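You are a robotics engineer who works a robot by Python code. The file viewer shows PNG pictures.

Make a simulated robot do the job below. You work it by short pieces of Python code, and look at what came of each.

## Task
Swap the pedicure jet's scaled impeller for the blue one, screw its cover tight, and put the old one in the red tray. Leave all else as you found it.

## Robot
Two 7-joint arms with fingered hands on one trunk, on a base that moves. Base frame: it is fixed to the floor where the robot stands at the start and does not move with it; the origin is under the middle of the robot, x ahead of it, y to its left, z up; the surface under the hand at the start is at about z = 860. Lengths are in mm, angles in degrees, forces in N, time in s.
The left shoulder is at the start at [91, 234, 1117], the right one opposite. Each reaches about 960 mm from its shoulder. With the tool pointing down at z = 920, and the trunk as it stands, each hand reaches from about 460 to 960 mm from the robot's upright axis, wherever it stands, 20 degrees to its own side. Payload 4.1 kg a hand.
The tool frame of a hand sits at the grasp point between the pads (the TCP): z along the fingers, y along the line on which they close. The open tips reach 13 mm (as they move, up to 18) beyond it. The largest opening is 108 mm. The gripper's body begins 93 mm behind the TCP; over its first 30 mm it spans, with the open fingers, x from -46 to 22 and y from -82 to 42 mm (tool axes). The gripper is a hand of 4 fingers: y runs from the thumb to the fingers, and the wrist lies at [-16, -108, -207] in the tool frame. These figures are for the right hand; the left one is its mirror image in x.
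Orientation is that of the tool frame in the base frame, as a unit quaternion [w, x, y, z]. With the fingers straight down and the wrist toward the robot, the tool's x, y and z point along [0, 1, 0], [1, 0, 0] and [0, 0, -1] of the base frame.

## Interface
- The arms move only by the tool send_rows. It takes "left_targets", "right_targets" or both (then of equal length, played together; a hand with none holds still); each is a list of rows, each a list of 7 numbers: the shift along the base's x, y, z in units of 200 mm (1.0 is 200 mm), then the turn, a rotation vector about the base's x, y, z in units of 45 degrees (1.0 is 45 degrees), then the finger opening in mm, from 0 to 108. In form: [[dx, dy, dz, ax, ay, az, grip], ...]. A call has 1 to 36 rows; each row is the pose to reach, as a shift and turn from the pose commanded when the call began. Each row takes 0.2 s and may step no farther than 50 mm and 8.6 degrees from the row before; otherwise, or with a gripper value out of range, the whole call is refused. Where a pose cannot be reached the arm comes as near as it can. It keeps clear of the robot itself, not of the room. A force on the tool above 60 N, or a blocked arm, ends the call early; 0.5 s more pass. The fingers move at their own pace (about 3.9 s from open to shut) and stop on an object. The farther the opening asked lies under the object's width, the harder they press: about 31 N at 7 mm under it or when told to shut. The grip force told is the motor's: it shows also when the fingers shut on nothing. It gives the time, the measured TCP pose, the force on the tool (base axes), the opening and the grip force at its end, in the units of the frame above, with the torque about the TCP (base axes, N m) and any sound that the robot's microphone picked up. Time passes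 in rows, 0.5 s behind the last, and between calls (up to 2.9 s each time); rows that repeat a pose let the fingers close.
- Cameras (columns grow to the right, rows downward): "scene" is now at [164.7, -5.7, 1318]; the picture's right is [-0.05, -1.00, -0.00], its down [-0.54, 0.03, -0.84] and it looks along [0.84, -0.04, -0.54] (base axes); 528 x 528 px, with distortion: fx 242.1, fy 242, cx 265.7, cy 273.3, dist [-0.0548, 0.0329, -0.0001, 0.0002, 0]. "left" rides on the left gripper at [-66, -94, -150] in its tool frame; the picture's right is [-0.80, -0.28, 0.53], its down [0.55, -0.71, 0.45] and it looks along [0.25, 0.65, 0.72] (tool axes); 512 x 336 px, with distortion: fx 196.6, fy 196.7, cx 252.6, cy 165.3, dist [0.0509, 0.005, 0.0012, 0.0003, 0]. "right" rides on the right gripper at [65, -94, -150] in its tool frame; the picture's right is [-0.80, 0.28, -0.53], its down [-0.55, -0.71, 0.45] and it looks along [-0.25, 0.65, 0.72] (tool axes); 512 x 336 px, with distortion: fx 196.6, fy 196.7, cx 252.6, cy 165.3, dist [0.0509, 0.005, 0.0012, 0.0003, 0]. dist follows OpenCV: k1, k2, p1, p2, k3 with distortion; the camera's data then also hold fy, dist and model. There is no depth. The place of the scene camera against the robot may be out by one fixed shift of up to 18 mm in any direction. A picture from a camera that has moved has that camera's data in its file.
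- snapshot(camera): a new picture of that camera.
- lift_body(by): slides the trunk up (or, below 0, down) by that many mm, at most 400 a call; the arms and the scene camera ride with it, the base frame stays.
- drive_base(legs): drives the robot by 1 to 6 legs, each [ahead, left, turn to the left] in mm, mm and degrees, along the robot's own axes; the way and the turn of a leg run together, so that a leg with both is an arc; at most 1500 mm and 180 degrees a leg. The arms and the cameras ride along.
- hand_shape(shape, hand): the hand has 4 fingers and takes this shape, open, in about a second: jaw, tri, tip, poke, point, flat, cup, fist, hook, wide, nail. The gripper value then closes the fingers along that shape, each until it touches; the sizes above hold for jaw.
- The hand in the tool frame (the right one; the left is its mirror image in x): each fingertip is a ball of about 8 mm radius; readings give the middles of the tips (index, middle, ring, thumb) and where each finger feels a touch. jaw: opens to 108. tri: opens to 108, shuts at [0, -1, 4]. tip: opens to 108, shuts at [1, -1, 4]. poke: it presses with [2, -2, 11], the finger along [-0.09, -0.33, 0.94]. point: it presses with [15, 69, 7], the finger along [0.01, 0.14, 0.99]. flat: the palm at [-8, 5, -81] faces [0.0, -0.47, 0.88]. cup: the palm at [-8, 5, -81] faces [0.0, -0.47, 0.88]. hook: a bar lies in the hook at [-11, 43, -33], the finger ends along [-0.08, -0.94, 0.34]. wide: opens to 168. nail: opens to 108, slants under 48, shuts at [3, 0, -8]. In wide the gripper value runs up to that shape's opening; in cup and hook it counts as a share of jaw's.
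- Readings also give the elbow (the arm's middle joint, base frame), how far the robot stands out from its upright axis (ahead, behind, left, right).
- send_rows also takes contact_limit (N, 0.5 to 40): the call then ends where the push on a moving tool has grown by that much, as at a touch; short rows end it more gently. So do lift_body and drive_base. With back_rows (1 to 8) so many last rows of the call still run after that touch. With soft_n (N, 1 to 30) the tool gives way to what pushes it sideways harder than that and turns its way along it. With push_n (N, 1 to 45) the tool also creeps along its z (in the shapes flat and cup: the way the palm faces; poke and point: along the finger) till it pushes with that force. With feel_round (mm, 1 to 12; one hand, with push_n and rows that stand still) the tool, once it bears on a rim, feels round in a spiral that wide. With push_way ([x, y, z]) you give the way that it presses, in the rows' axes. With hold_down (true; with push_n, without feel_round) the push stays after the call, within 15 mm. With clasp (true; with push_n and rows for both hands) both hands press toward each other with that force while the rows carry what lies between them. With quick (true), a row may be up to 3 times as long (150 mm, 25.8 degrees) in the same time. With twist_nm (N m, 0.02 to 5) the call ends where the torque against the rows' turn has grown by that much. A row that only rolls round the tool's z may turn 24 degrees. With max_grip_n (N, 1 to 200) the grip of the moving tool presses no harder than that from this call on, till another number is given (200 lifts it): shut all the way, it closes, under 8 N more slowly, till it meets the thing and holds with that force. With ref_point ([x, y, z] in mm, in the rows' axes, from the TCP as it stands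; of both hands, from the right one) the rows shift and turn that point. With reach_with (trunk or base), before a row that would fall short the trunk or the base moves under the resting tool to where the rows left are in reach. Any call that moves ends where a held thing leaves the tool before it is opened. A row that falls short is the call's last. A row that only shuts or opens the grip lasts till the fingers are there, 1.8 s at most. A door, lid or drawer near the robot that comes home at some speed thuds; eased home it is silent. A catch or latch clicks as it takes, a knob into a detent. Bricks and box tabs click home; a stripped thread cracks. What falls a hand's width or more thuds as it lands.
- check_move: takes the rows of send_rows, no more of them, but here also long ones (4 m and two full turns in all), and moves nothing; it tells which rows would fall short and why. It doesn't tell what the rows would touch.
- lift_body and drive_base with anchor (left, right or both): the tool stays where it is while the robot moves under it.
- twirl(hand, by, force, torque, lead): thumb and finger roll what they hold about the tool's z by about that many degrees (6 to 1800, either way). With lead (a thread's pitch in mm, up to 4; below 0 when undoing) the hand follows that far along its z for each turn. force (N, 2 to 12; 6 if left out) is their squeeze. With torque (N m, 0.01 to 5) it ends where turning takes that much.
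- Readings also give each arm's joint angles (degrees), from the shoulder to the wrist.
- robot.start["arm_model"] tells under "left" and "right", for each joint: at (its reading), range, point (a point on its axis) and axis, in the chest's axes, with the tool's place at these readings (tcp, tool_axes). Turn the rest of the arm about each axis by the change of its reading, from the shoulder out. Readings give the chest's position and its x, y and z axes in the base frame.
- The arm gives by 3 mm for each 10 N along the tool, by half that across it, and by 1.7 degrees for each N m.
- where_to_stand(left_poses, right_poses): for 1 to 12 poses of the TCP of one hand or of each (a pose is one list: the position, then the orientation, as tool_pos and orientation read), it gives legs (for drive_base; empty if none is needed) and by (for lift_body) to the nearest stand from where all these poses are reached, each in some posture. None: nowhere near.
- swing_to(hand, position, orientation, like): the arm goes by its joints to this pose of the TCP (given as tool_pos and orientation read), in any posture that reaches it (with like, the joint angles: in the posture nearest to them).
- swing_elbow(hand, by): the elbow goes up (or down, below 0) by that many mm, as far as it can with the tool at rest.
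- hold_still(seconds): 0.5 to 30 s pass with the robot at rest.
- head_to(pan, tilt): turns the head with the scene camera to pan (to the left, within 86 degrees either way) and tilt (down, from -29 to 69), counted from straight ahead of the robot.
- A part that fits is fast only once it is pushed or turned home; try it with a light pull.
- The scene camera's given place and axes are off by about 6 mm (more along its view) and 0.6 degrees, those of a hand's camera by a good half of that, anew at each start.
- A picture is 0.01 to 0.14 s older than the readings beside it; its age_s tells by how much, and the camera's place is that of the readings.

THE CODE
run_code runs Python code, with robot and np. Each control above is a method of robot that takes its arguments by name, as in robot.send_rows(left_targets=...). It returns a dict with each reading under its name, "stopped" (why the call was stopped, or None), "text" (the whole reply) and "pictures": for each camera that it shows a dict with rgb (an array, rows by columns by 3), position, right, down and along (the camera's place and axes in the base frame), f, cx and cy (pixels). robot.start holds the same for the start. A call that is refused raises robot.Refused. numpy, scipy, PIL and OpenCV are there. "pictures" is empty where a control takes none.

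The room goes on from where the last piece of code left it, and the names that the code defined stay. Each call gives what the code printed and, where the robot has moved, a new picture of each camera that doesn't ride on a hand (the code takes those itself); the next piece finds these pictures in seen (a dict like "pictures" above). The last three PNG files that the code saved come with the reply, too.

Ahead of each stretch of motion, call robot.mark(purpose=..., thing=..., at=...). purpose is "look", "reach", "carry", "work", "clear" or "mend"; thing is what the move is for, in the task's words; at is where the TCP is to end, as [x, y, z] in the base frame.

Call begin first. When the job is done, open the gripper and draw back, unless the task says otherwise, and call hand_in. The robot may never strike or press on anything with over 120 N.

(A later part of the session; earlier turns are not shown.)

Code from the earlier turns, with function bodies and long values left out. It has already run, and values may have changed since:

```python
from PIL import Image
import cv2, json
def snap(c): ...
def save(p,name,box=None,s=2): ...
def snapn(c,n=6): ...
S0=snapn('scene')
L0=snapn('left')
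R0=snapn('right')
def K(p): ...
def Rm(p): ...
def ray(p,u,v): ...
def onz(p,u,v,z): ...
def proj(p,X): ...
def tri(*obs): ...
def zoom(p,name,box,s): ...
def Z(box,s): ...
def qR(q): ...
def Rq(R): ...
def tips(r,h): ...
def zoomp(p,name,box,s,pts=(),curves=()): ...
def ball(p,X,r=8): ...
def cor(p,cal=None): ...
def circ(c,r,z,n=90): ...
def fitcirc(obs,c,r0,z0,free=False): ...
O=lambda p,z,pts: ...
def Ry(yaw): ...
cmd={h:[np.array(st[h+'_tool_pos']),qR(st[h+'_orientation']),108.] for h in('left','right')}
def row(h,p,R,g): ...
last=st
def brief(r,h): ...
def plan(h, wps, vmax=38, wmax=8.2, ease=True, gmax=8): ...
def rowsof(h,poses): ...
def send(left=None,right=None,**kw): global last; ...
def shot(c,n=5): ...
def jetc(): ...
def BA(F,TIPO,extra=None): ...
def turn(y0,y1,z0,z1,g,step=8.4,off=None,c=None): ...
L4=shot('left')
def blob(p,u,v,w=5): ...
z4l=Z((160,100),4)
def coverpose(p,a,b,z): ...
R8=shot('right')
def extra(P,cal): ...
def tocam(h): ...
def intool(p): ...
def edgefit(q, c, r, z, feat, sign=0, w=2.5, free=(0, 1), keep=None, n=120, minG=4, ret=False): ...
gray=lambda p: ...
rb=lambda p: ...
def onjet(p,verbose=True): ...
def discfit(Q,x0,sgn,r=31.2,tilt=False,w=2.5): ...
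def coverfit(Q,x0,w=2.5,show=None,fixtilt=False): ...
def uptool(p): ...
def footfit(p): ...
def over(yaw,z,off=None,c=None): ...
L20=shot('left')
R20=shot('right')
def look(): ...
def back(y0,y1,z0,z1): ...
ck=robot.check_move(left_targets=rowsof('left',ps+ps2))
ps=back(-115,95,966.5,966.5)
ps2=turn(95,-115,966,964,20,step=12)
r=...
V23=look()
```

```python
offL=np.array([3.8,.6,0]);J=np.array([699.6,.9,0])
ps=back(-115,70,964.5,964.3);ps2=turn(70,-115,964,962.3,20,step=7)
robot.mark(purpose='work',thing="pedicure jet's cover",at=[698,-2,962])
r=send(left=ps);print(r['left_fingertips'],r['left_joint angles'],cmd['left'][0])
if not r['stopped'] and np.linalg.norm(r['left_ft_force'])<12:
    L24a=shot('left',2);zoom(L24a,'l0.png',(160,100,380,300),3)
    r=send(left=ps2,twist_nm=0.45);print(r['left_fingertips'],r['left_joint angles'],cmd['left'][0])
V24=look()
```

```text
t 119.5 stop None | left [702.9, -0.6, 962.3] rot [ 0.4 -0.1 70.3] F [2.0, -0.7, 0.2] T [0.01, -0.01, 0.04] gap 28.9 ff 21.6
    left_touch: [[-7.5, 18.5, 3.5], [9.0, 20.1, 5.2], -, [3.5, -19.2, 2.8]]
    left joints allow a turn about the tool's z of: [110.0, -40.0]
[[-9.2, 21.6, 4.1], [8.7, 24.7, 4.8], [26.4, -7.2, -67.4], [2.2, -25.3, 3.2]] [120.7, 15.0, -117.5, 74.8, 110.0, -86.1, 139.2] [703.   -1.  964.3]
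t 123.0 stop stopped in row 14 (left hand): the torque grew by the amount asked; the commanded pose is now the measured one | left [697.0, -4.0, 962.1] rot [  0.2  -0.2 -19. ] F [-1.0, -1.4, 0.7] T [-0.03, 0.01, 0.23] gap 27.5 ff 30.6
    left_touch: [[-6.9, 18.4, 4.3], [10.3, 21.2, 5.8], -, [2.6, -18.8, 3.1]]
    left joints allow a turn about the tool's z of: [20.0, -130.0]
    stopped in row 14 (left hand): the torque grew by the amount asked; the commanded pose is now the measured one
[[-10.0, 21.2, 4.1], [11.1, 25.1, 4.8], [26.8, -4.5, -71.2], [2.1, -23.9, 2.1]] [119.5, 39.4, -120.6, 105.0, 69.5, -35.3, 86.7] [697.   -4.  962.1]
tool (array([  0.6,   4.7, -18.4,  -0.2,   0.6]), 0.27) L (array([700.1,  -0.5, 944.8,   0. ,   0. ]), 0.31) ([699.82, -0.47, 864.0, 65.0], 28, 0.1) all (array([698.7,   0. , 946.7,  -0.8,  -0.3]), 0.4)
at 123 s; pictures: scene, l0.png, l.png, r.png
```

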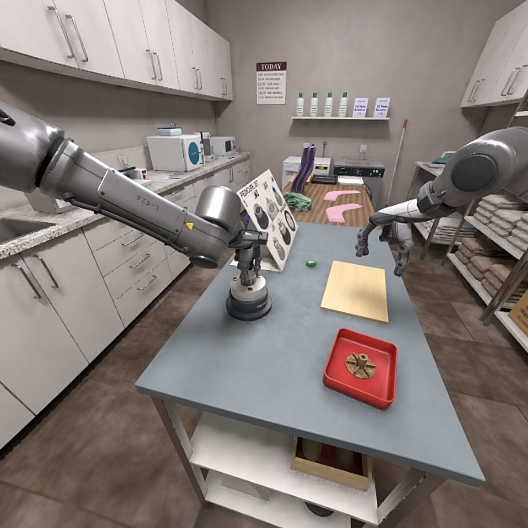

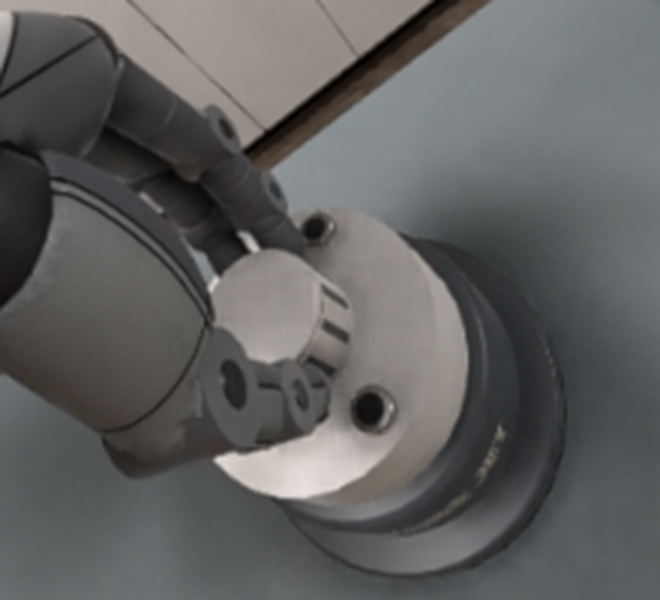

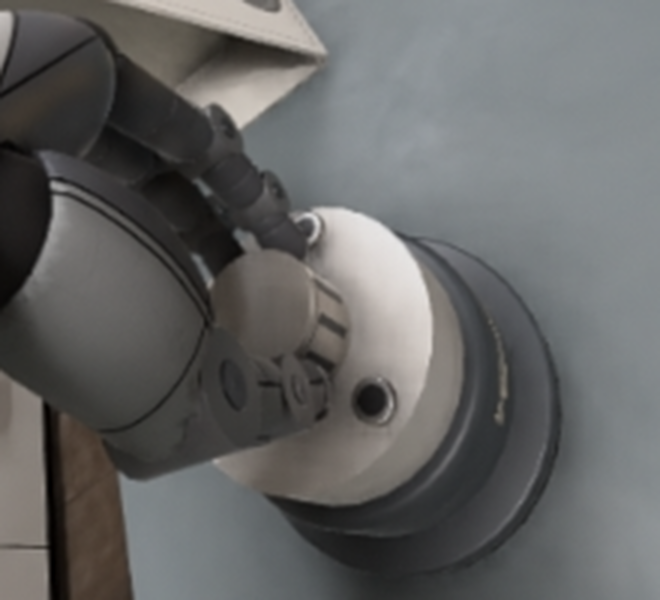

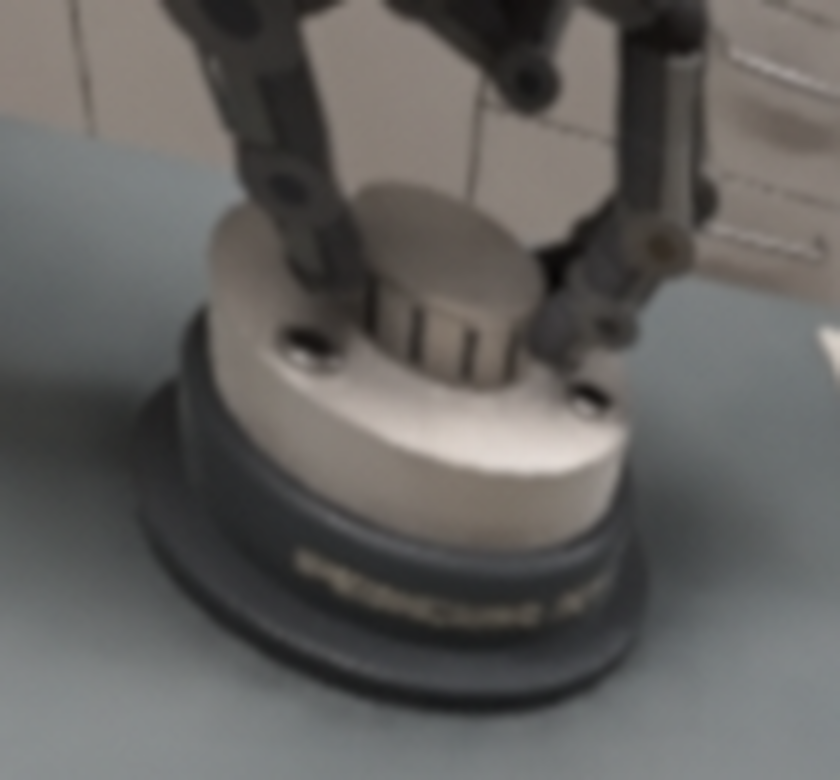

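```python
def nozang(L,uv,z=948.8):
    ff=footfit(L)[0];A=onz(cor(L),*blob(L,*uv,6),z);return round(float(np.degrees(np.arctan2(A[1]-ff[1],A[0]-ff[0]))),1)
z3l=Z((160,100),3)
print('before',nozang(V24[0],z3l(371,400)),'regrip',nozang(L24a,z3l(370,408)))
robot.mark(purpose='work',thing="pedicure jet's cover",at=[697,-3,962])
offL=np.array([4.2,.6,0]);c=cmd['left'][0]+Ry(-19).apply(offL)+[-.2,-.2,0]
r=send(left=turn(-19,-46,962.1,961.9,20,step=3,c=c),twist_nm=0.6);print(r['left_fingertips'])
V25=look()
```

```text
before -171.6 regrip -86.4
t 125.4 stop stopped in row 6 (left hand): the torque grew by the amount asked; the commanded pose is now the measured one | left [696.8, -3.4, 961.2] rot [ -0.2   0.1 -31.1] F [-2.7, -0.1, -1.0] T [0.03, -0.07, 0.55] gap 27.4 ff 30.7
    left_touch: [[-7.5, 17.0, 3.5], [11.1, 21.1, 4.2], -, [3.2, -19.2, 3.1]]
    left joints allow a turn about the tool's z of: [10.0, -150.0]
    stopped in row 6 (left hand): the torque grew by the amount asked; the commanded pose is now the measured one
[[-9.2, 19.4, 4.1], [12.6, 24.8, 4.0], [26.8, -4.5, -71.2], [2.1, -23.9, 2.1]]
tool (array([  0.8,   5.7, -18.5,   0.1,   0.4]), 0.21) L (array([699.5,   0.3, 944.6,   0. ,   0. ]), 0.23) ([699.08, 0.3, 864.0, 65.0], 31, 0.11) all (array([698.2,   0.9, 946.7,   0.2,  -0.7]), 0.4)
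at 125 s; pictures: scene, l.png, r.png
```

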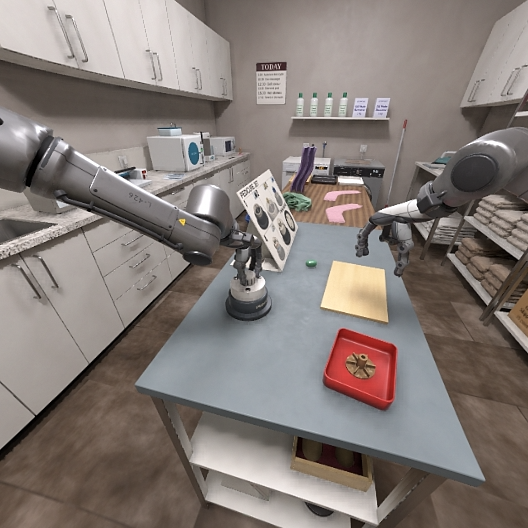

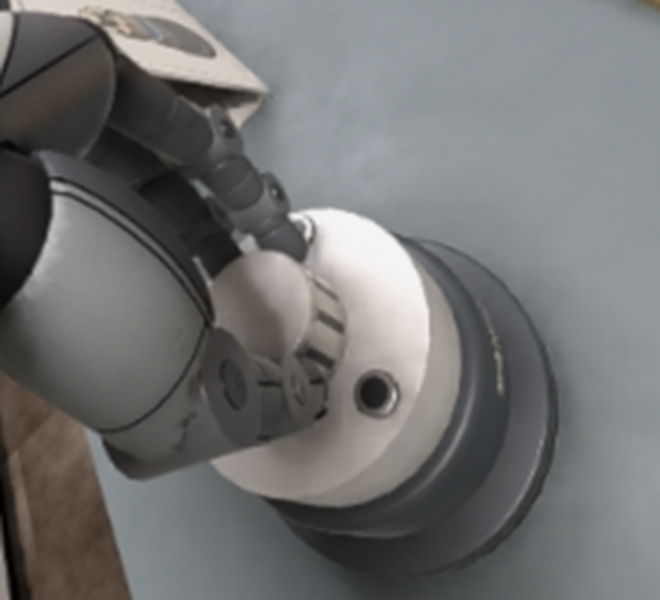

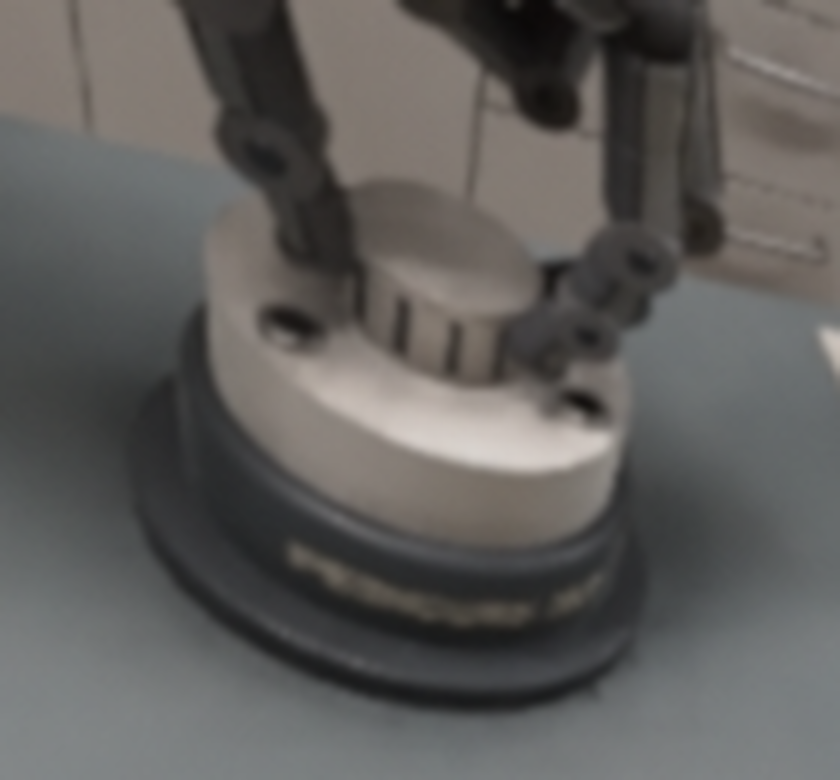

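```python
print('after',nozang(V25[0],z3l(374,392)))
def unwrap(p,r=53):
    q=cor(p);ff=footfit(p)[0];a=np.radians(np.arange(-170,-50,.125));zz=np.arange(950,870,-.5)
    A,ZZ=np.meshgrid(a,zz);X=np.c_[(ff[0]+r*np.cos(A)).ravel(),(ff[1]+r*np.sin(A)).ravel(),ZZ.ravel()]
    u=proj(q,X).reshape(*A.shape,2).astype(np.float32);im=cv2.remap(p['rgb'],u[...,0],u[...,1],cv2.INTER_CUBIC)
    return np.clip(im.astype(float)*1.8,0,255).astype(np.uint8)
Image.fromarray(np.vstack([unwrap(p) for p in(R0,R8,R20,V23[1],V24[1],V25[1])])).save('u.png')
Image.fromarray(np.vstack([unwrap(p) for p in(L4,L24a,V24[0],V25[0])])).save('u2.png')
```

```text
after -178.9
at 125 s; pictures: u.png, u2.png
```

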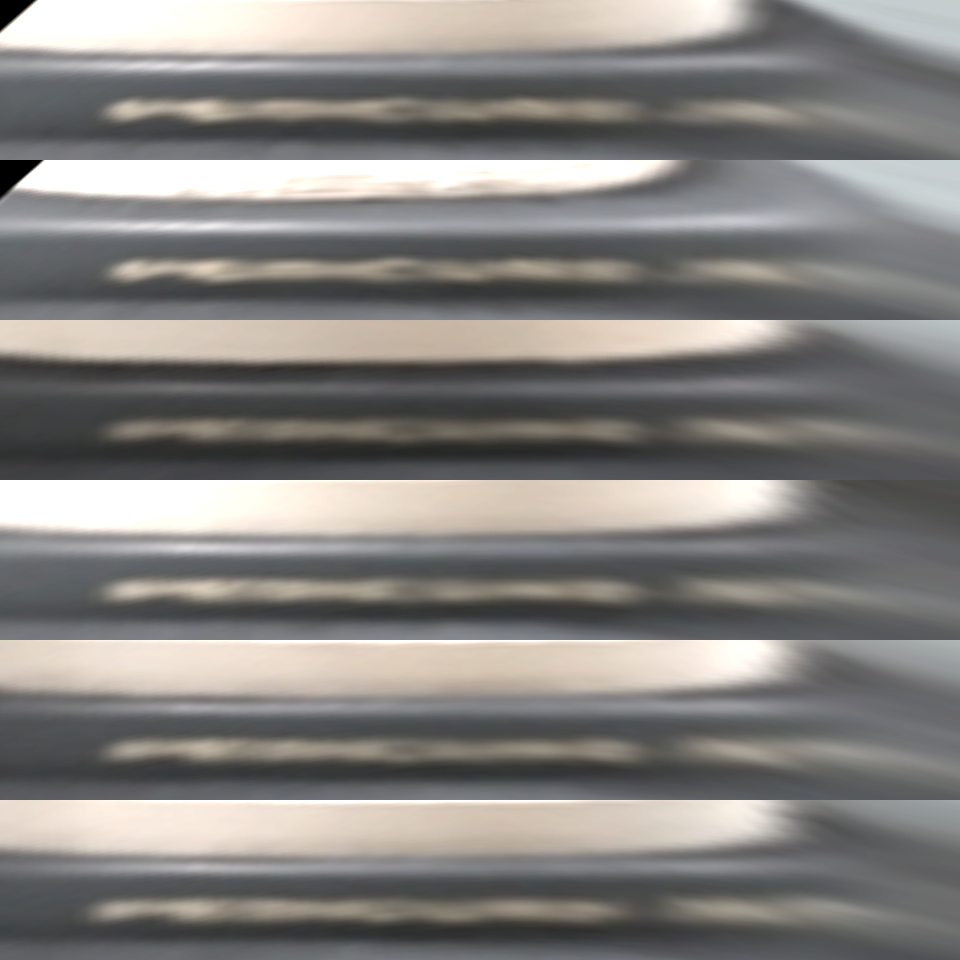

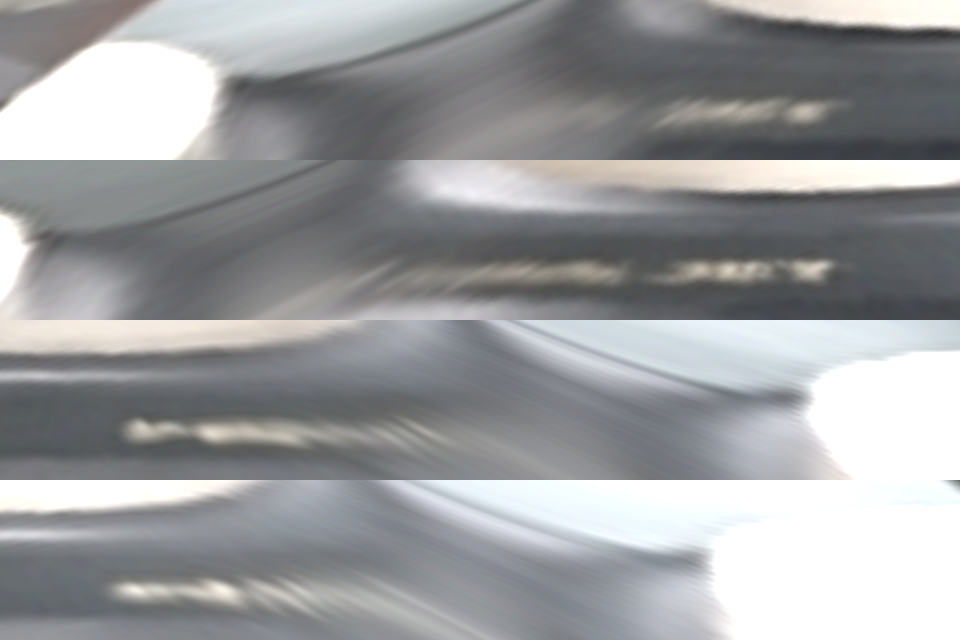

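```python
print('start of thread',nozang(L20,z4l(497,535),956))
robot.mark(purpose='work',thing="pedicure jet's cover",at=[696,-3,960])
offL=np.array([5.2,.7,0]);c=cmd['left'][0]+Ry(-31.1).apply(offL)+[-.5,0,0];z=cmd['left'][0][2]
r=send(left=[(cmd['left'][0],cmd['left'][1],20)]*2+turn(-31.1,-41,z,z,20,step=2,c=c),twist_nm=0.45,push_n=12);print(r['left_fingertips'])
V26=look()
Image.fromarray(np.vstack([unwrap(p) for p in(V24[1],V25[1],V26[1])])).save('u.png')
```

```text
start of thread -56.0
t 127.0 stop stopped in row 6 (left hand): the torque grew by the amount asked; the commanded pose is now the measured one | left [696.0, -4.3, 961.6] rot [  0.2  -0.2 -33.8] F [-3.7, -1.4, 1.8] T [0.03, 0.0, 0.71] gap 27.9 ff 30.8
    left_touch: [[-7.1, 16.5, 3.9], [9.1, 20.9, 4.4], -, [3.1, -19.7, 2.5]]
    left joints allow a turn about the tool's z of: [0.0, -150.0]
    stopped in row 6 (left hand): the torque grew by the amount asked; the commanded pose is now the measured one
[[-9.2, 19.4, 4.1], [10.6, 24.8, 4.2], [26.8, -4.5, -71.2], [2.1, -23.9, 2.1]]
tool (array([  0.6,   6.2, -18.1,  -0.3,   0.8]), 0.21) L (array([700.2,   0.4, 943.3,   0. ,   0. ]), 0.21) ([699.61, 0.62, 864.0, 65.0], 30, 0.11) all (array([698.2,   1.3, 946.2,   0.1,  -1. ]), 0.3)
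at 127 s; pictures: scene, l.png, r.png, u.png
```

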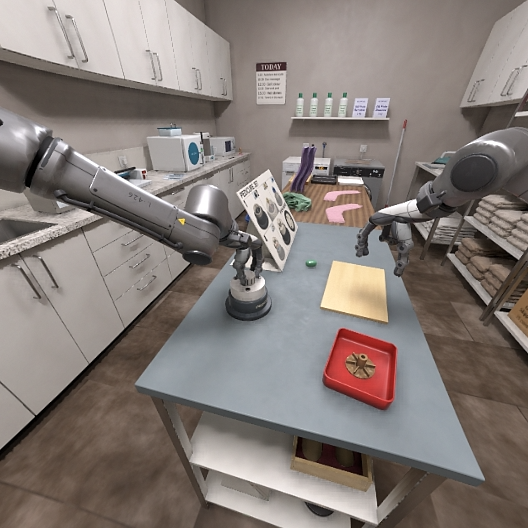

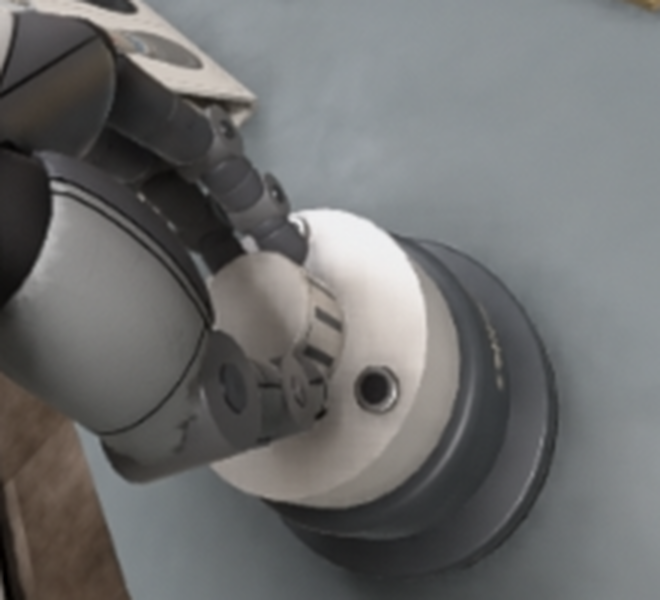

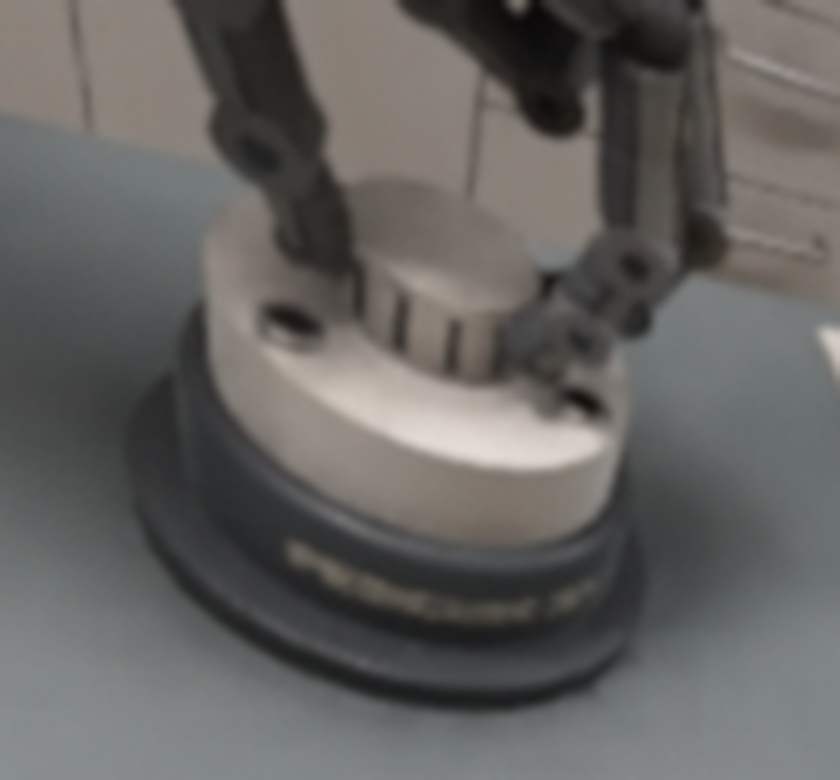

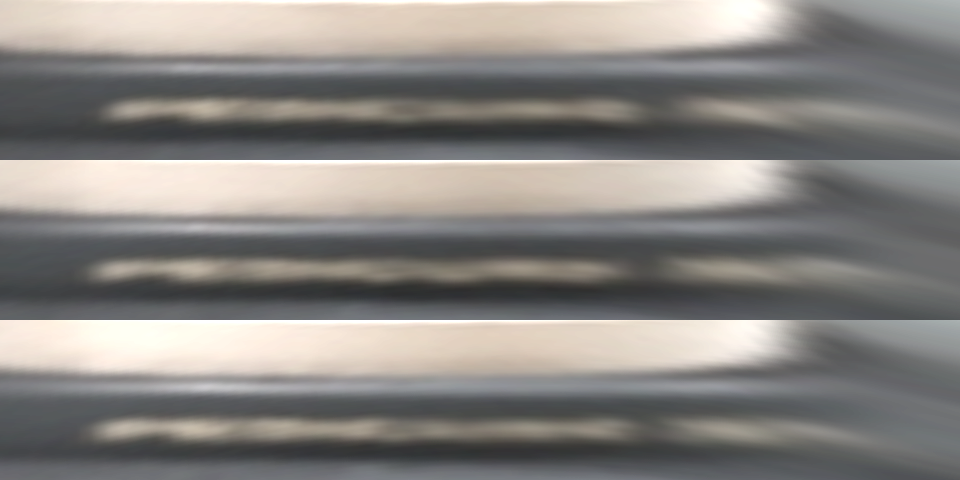

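```python
robot.mark(purpose='clear',thing="pedicure jet's cover",at=[660,170,1080])
p=cmd['left'][0].copy();Rn=cmd['left'][1];g0=cmd['left'][2]
ps=[(p,Rn,56)];cmd['left'][2]=56
ps+=plan('left',[(p+[0,4,48],Rn,68),([660,170,1080],Ry(-25),100)],vmax=32);cmd['left'][2]=g0
r=send(left=ps)
L=shot('left');R=shot('right');S=shot('scene')
print('now',coverfit([cor(p) for p in(L,R,S)],[700,0,945]),'start',coverfit([cor(p) for p in(L0,R0,S0)],[700,0,945]))
Image.fromarray(np.hstack([zoomp(x,None,(215,255,285,325),8) for x in(S0,S)])).save('s.png')
Image.fromarray(np.hstack([zoomp(x,None,(200,150,420,420),3) for x in(S0,S)])).save('s2.png')
zoom(L,'l.png',(250,80,512,300),3.5)
```

```text
t 130.9 stop None | left [659.6, 173.7, 1079.0] rot [ -0.2  -0.2 -26.5] F [-0.1, 0.0, 0.4] T [-0.01, 0.0, 0.0] gap 100.3 ff 0.0
    left joints allow a turn about the tool's z of: [130.0, -170.0]
now (array([700.2,   1.3, 945.3,   0.6,  -2.1]), 0.3) start (array([699.5,   0.8, 944.5,   0.4,  -0.3]), 0.31)
at 131 s; pictures: scene, s.png, s2.png, l.png
```

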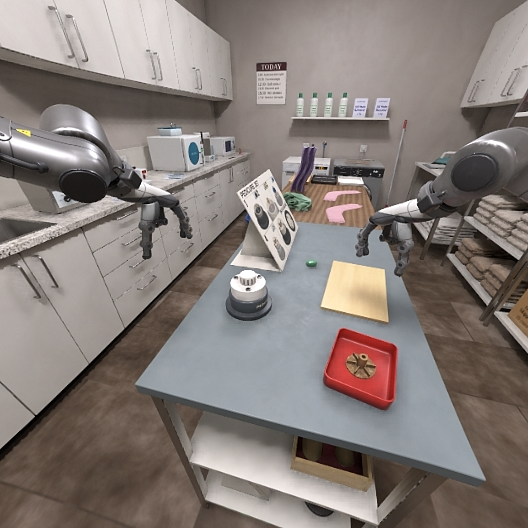

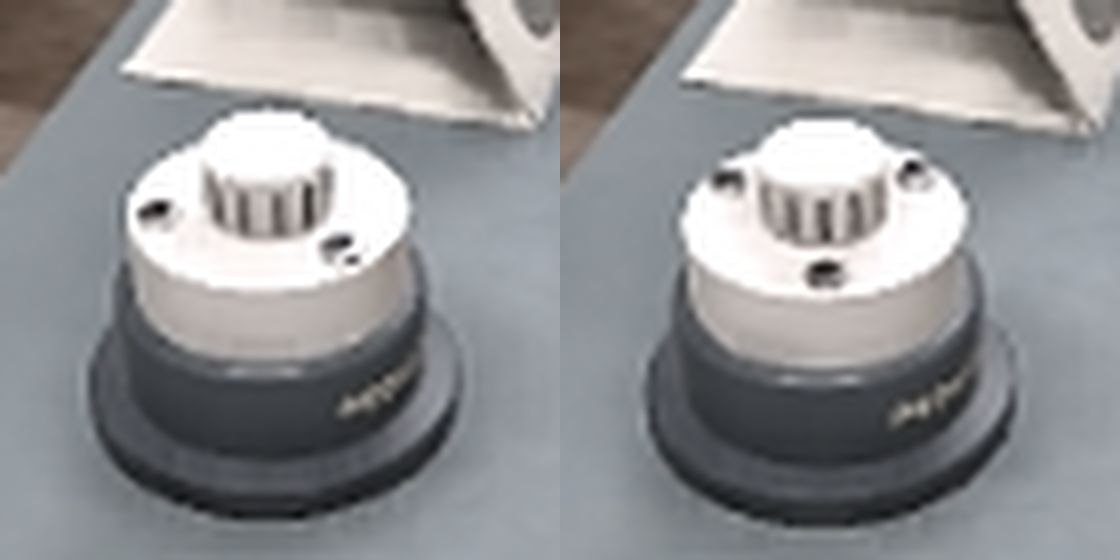

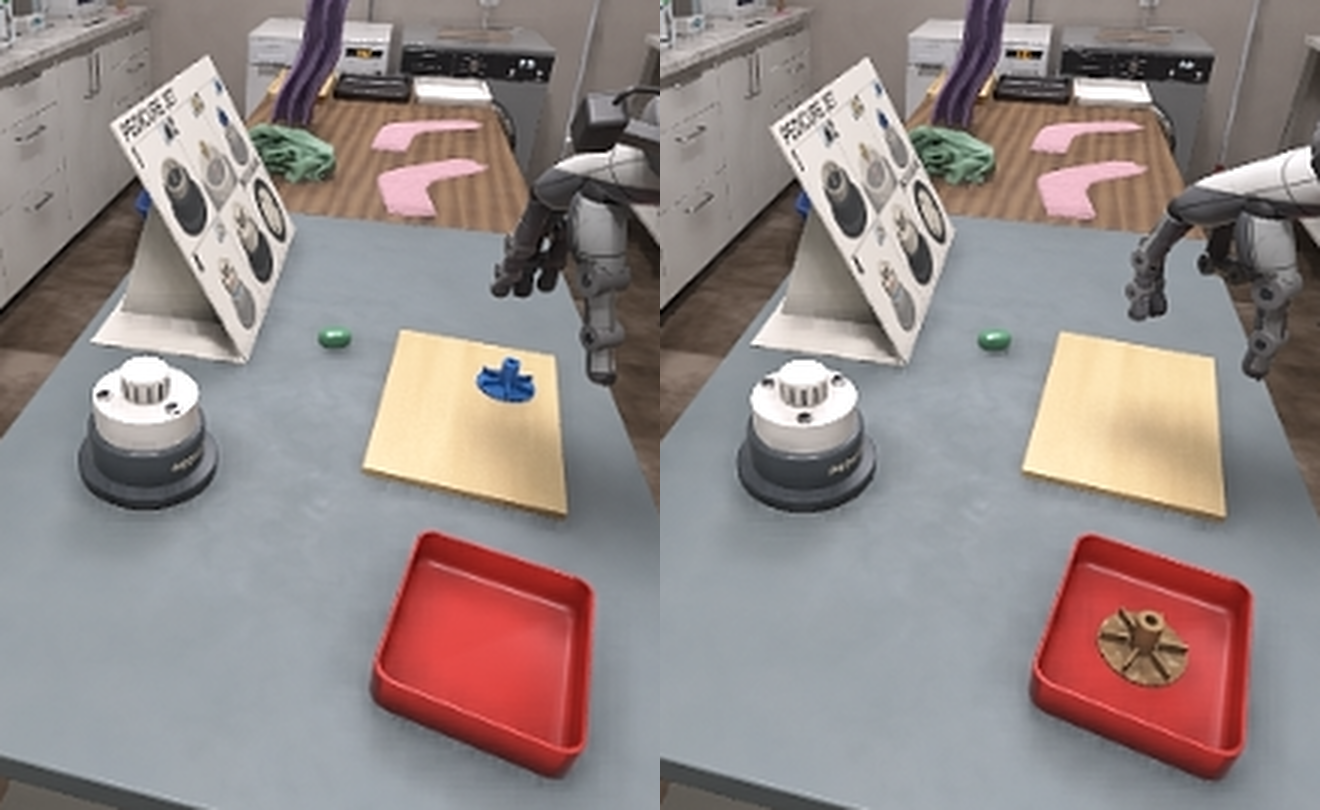

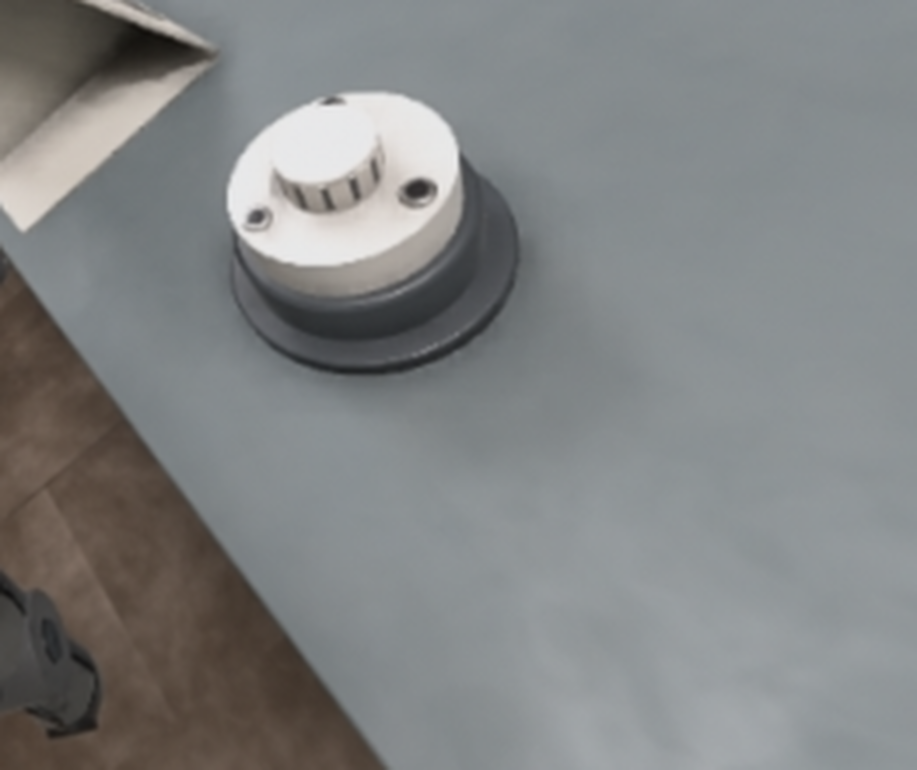

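Request:
hand_in()

```text
Handed in.
```

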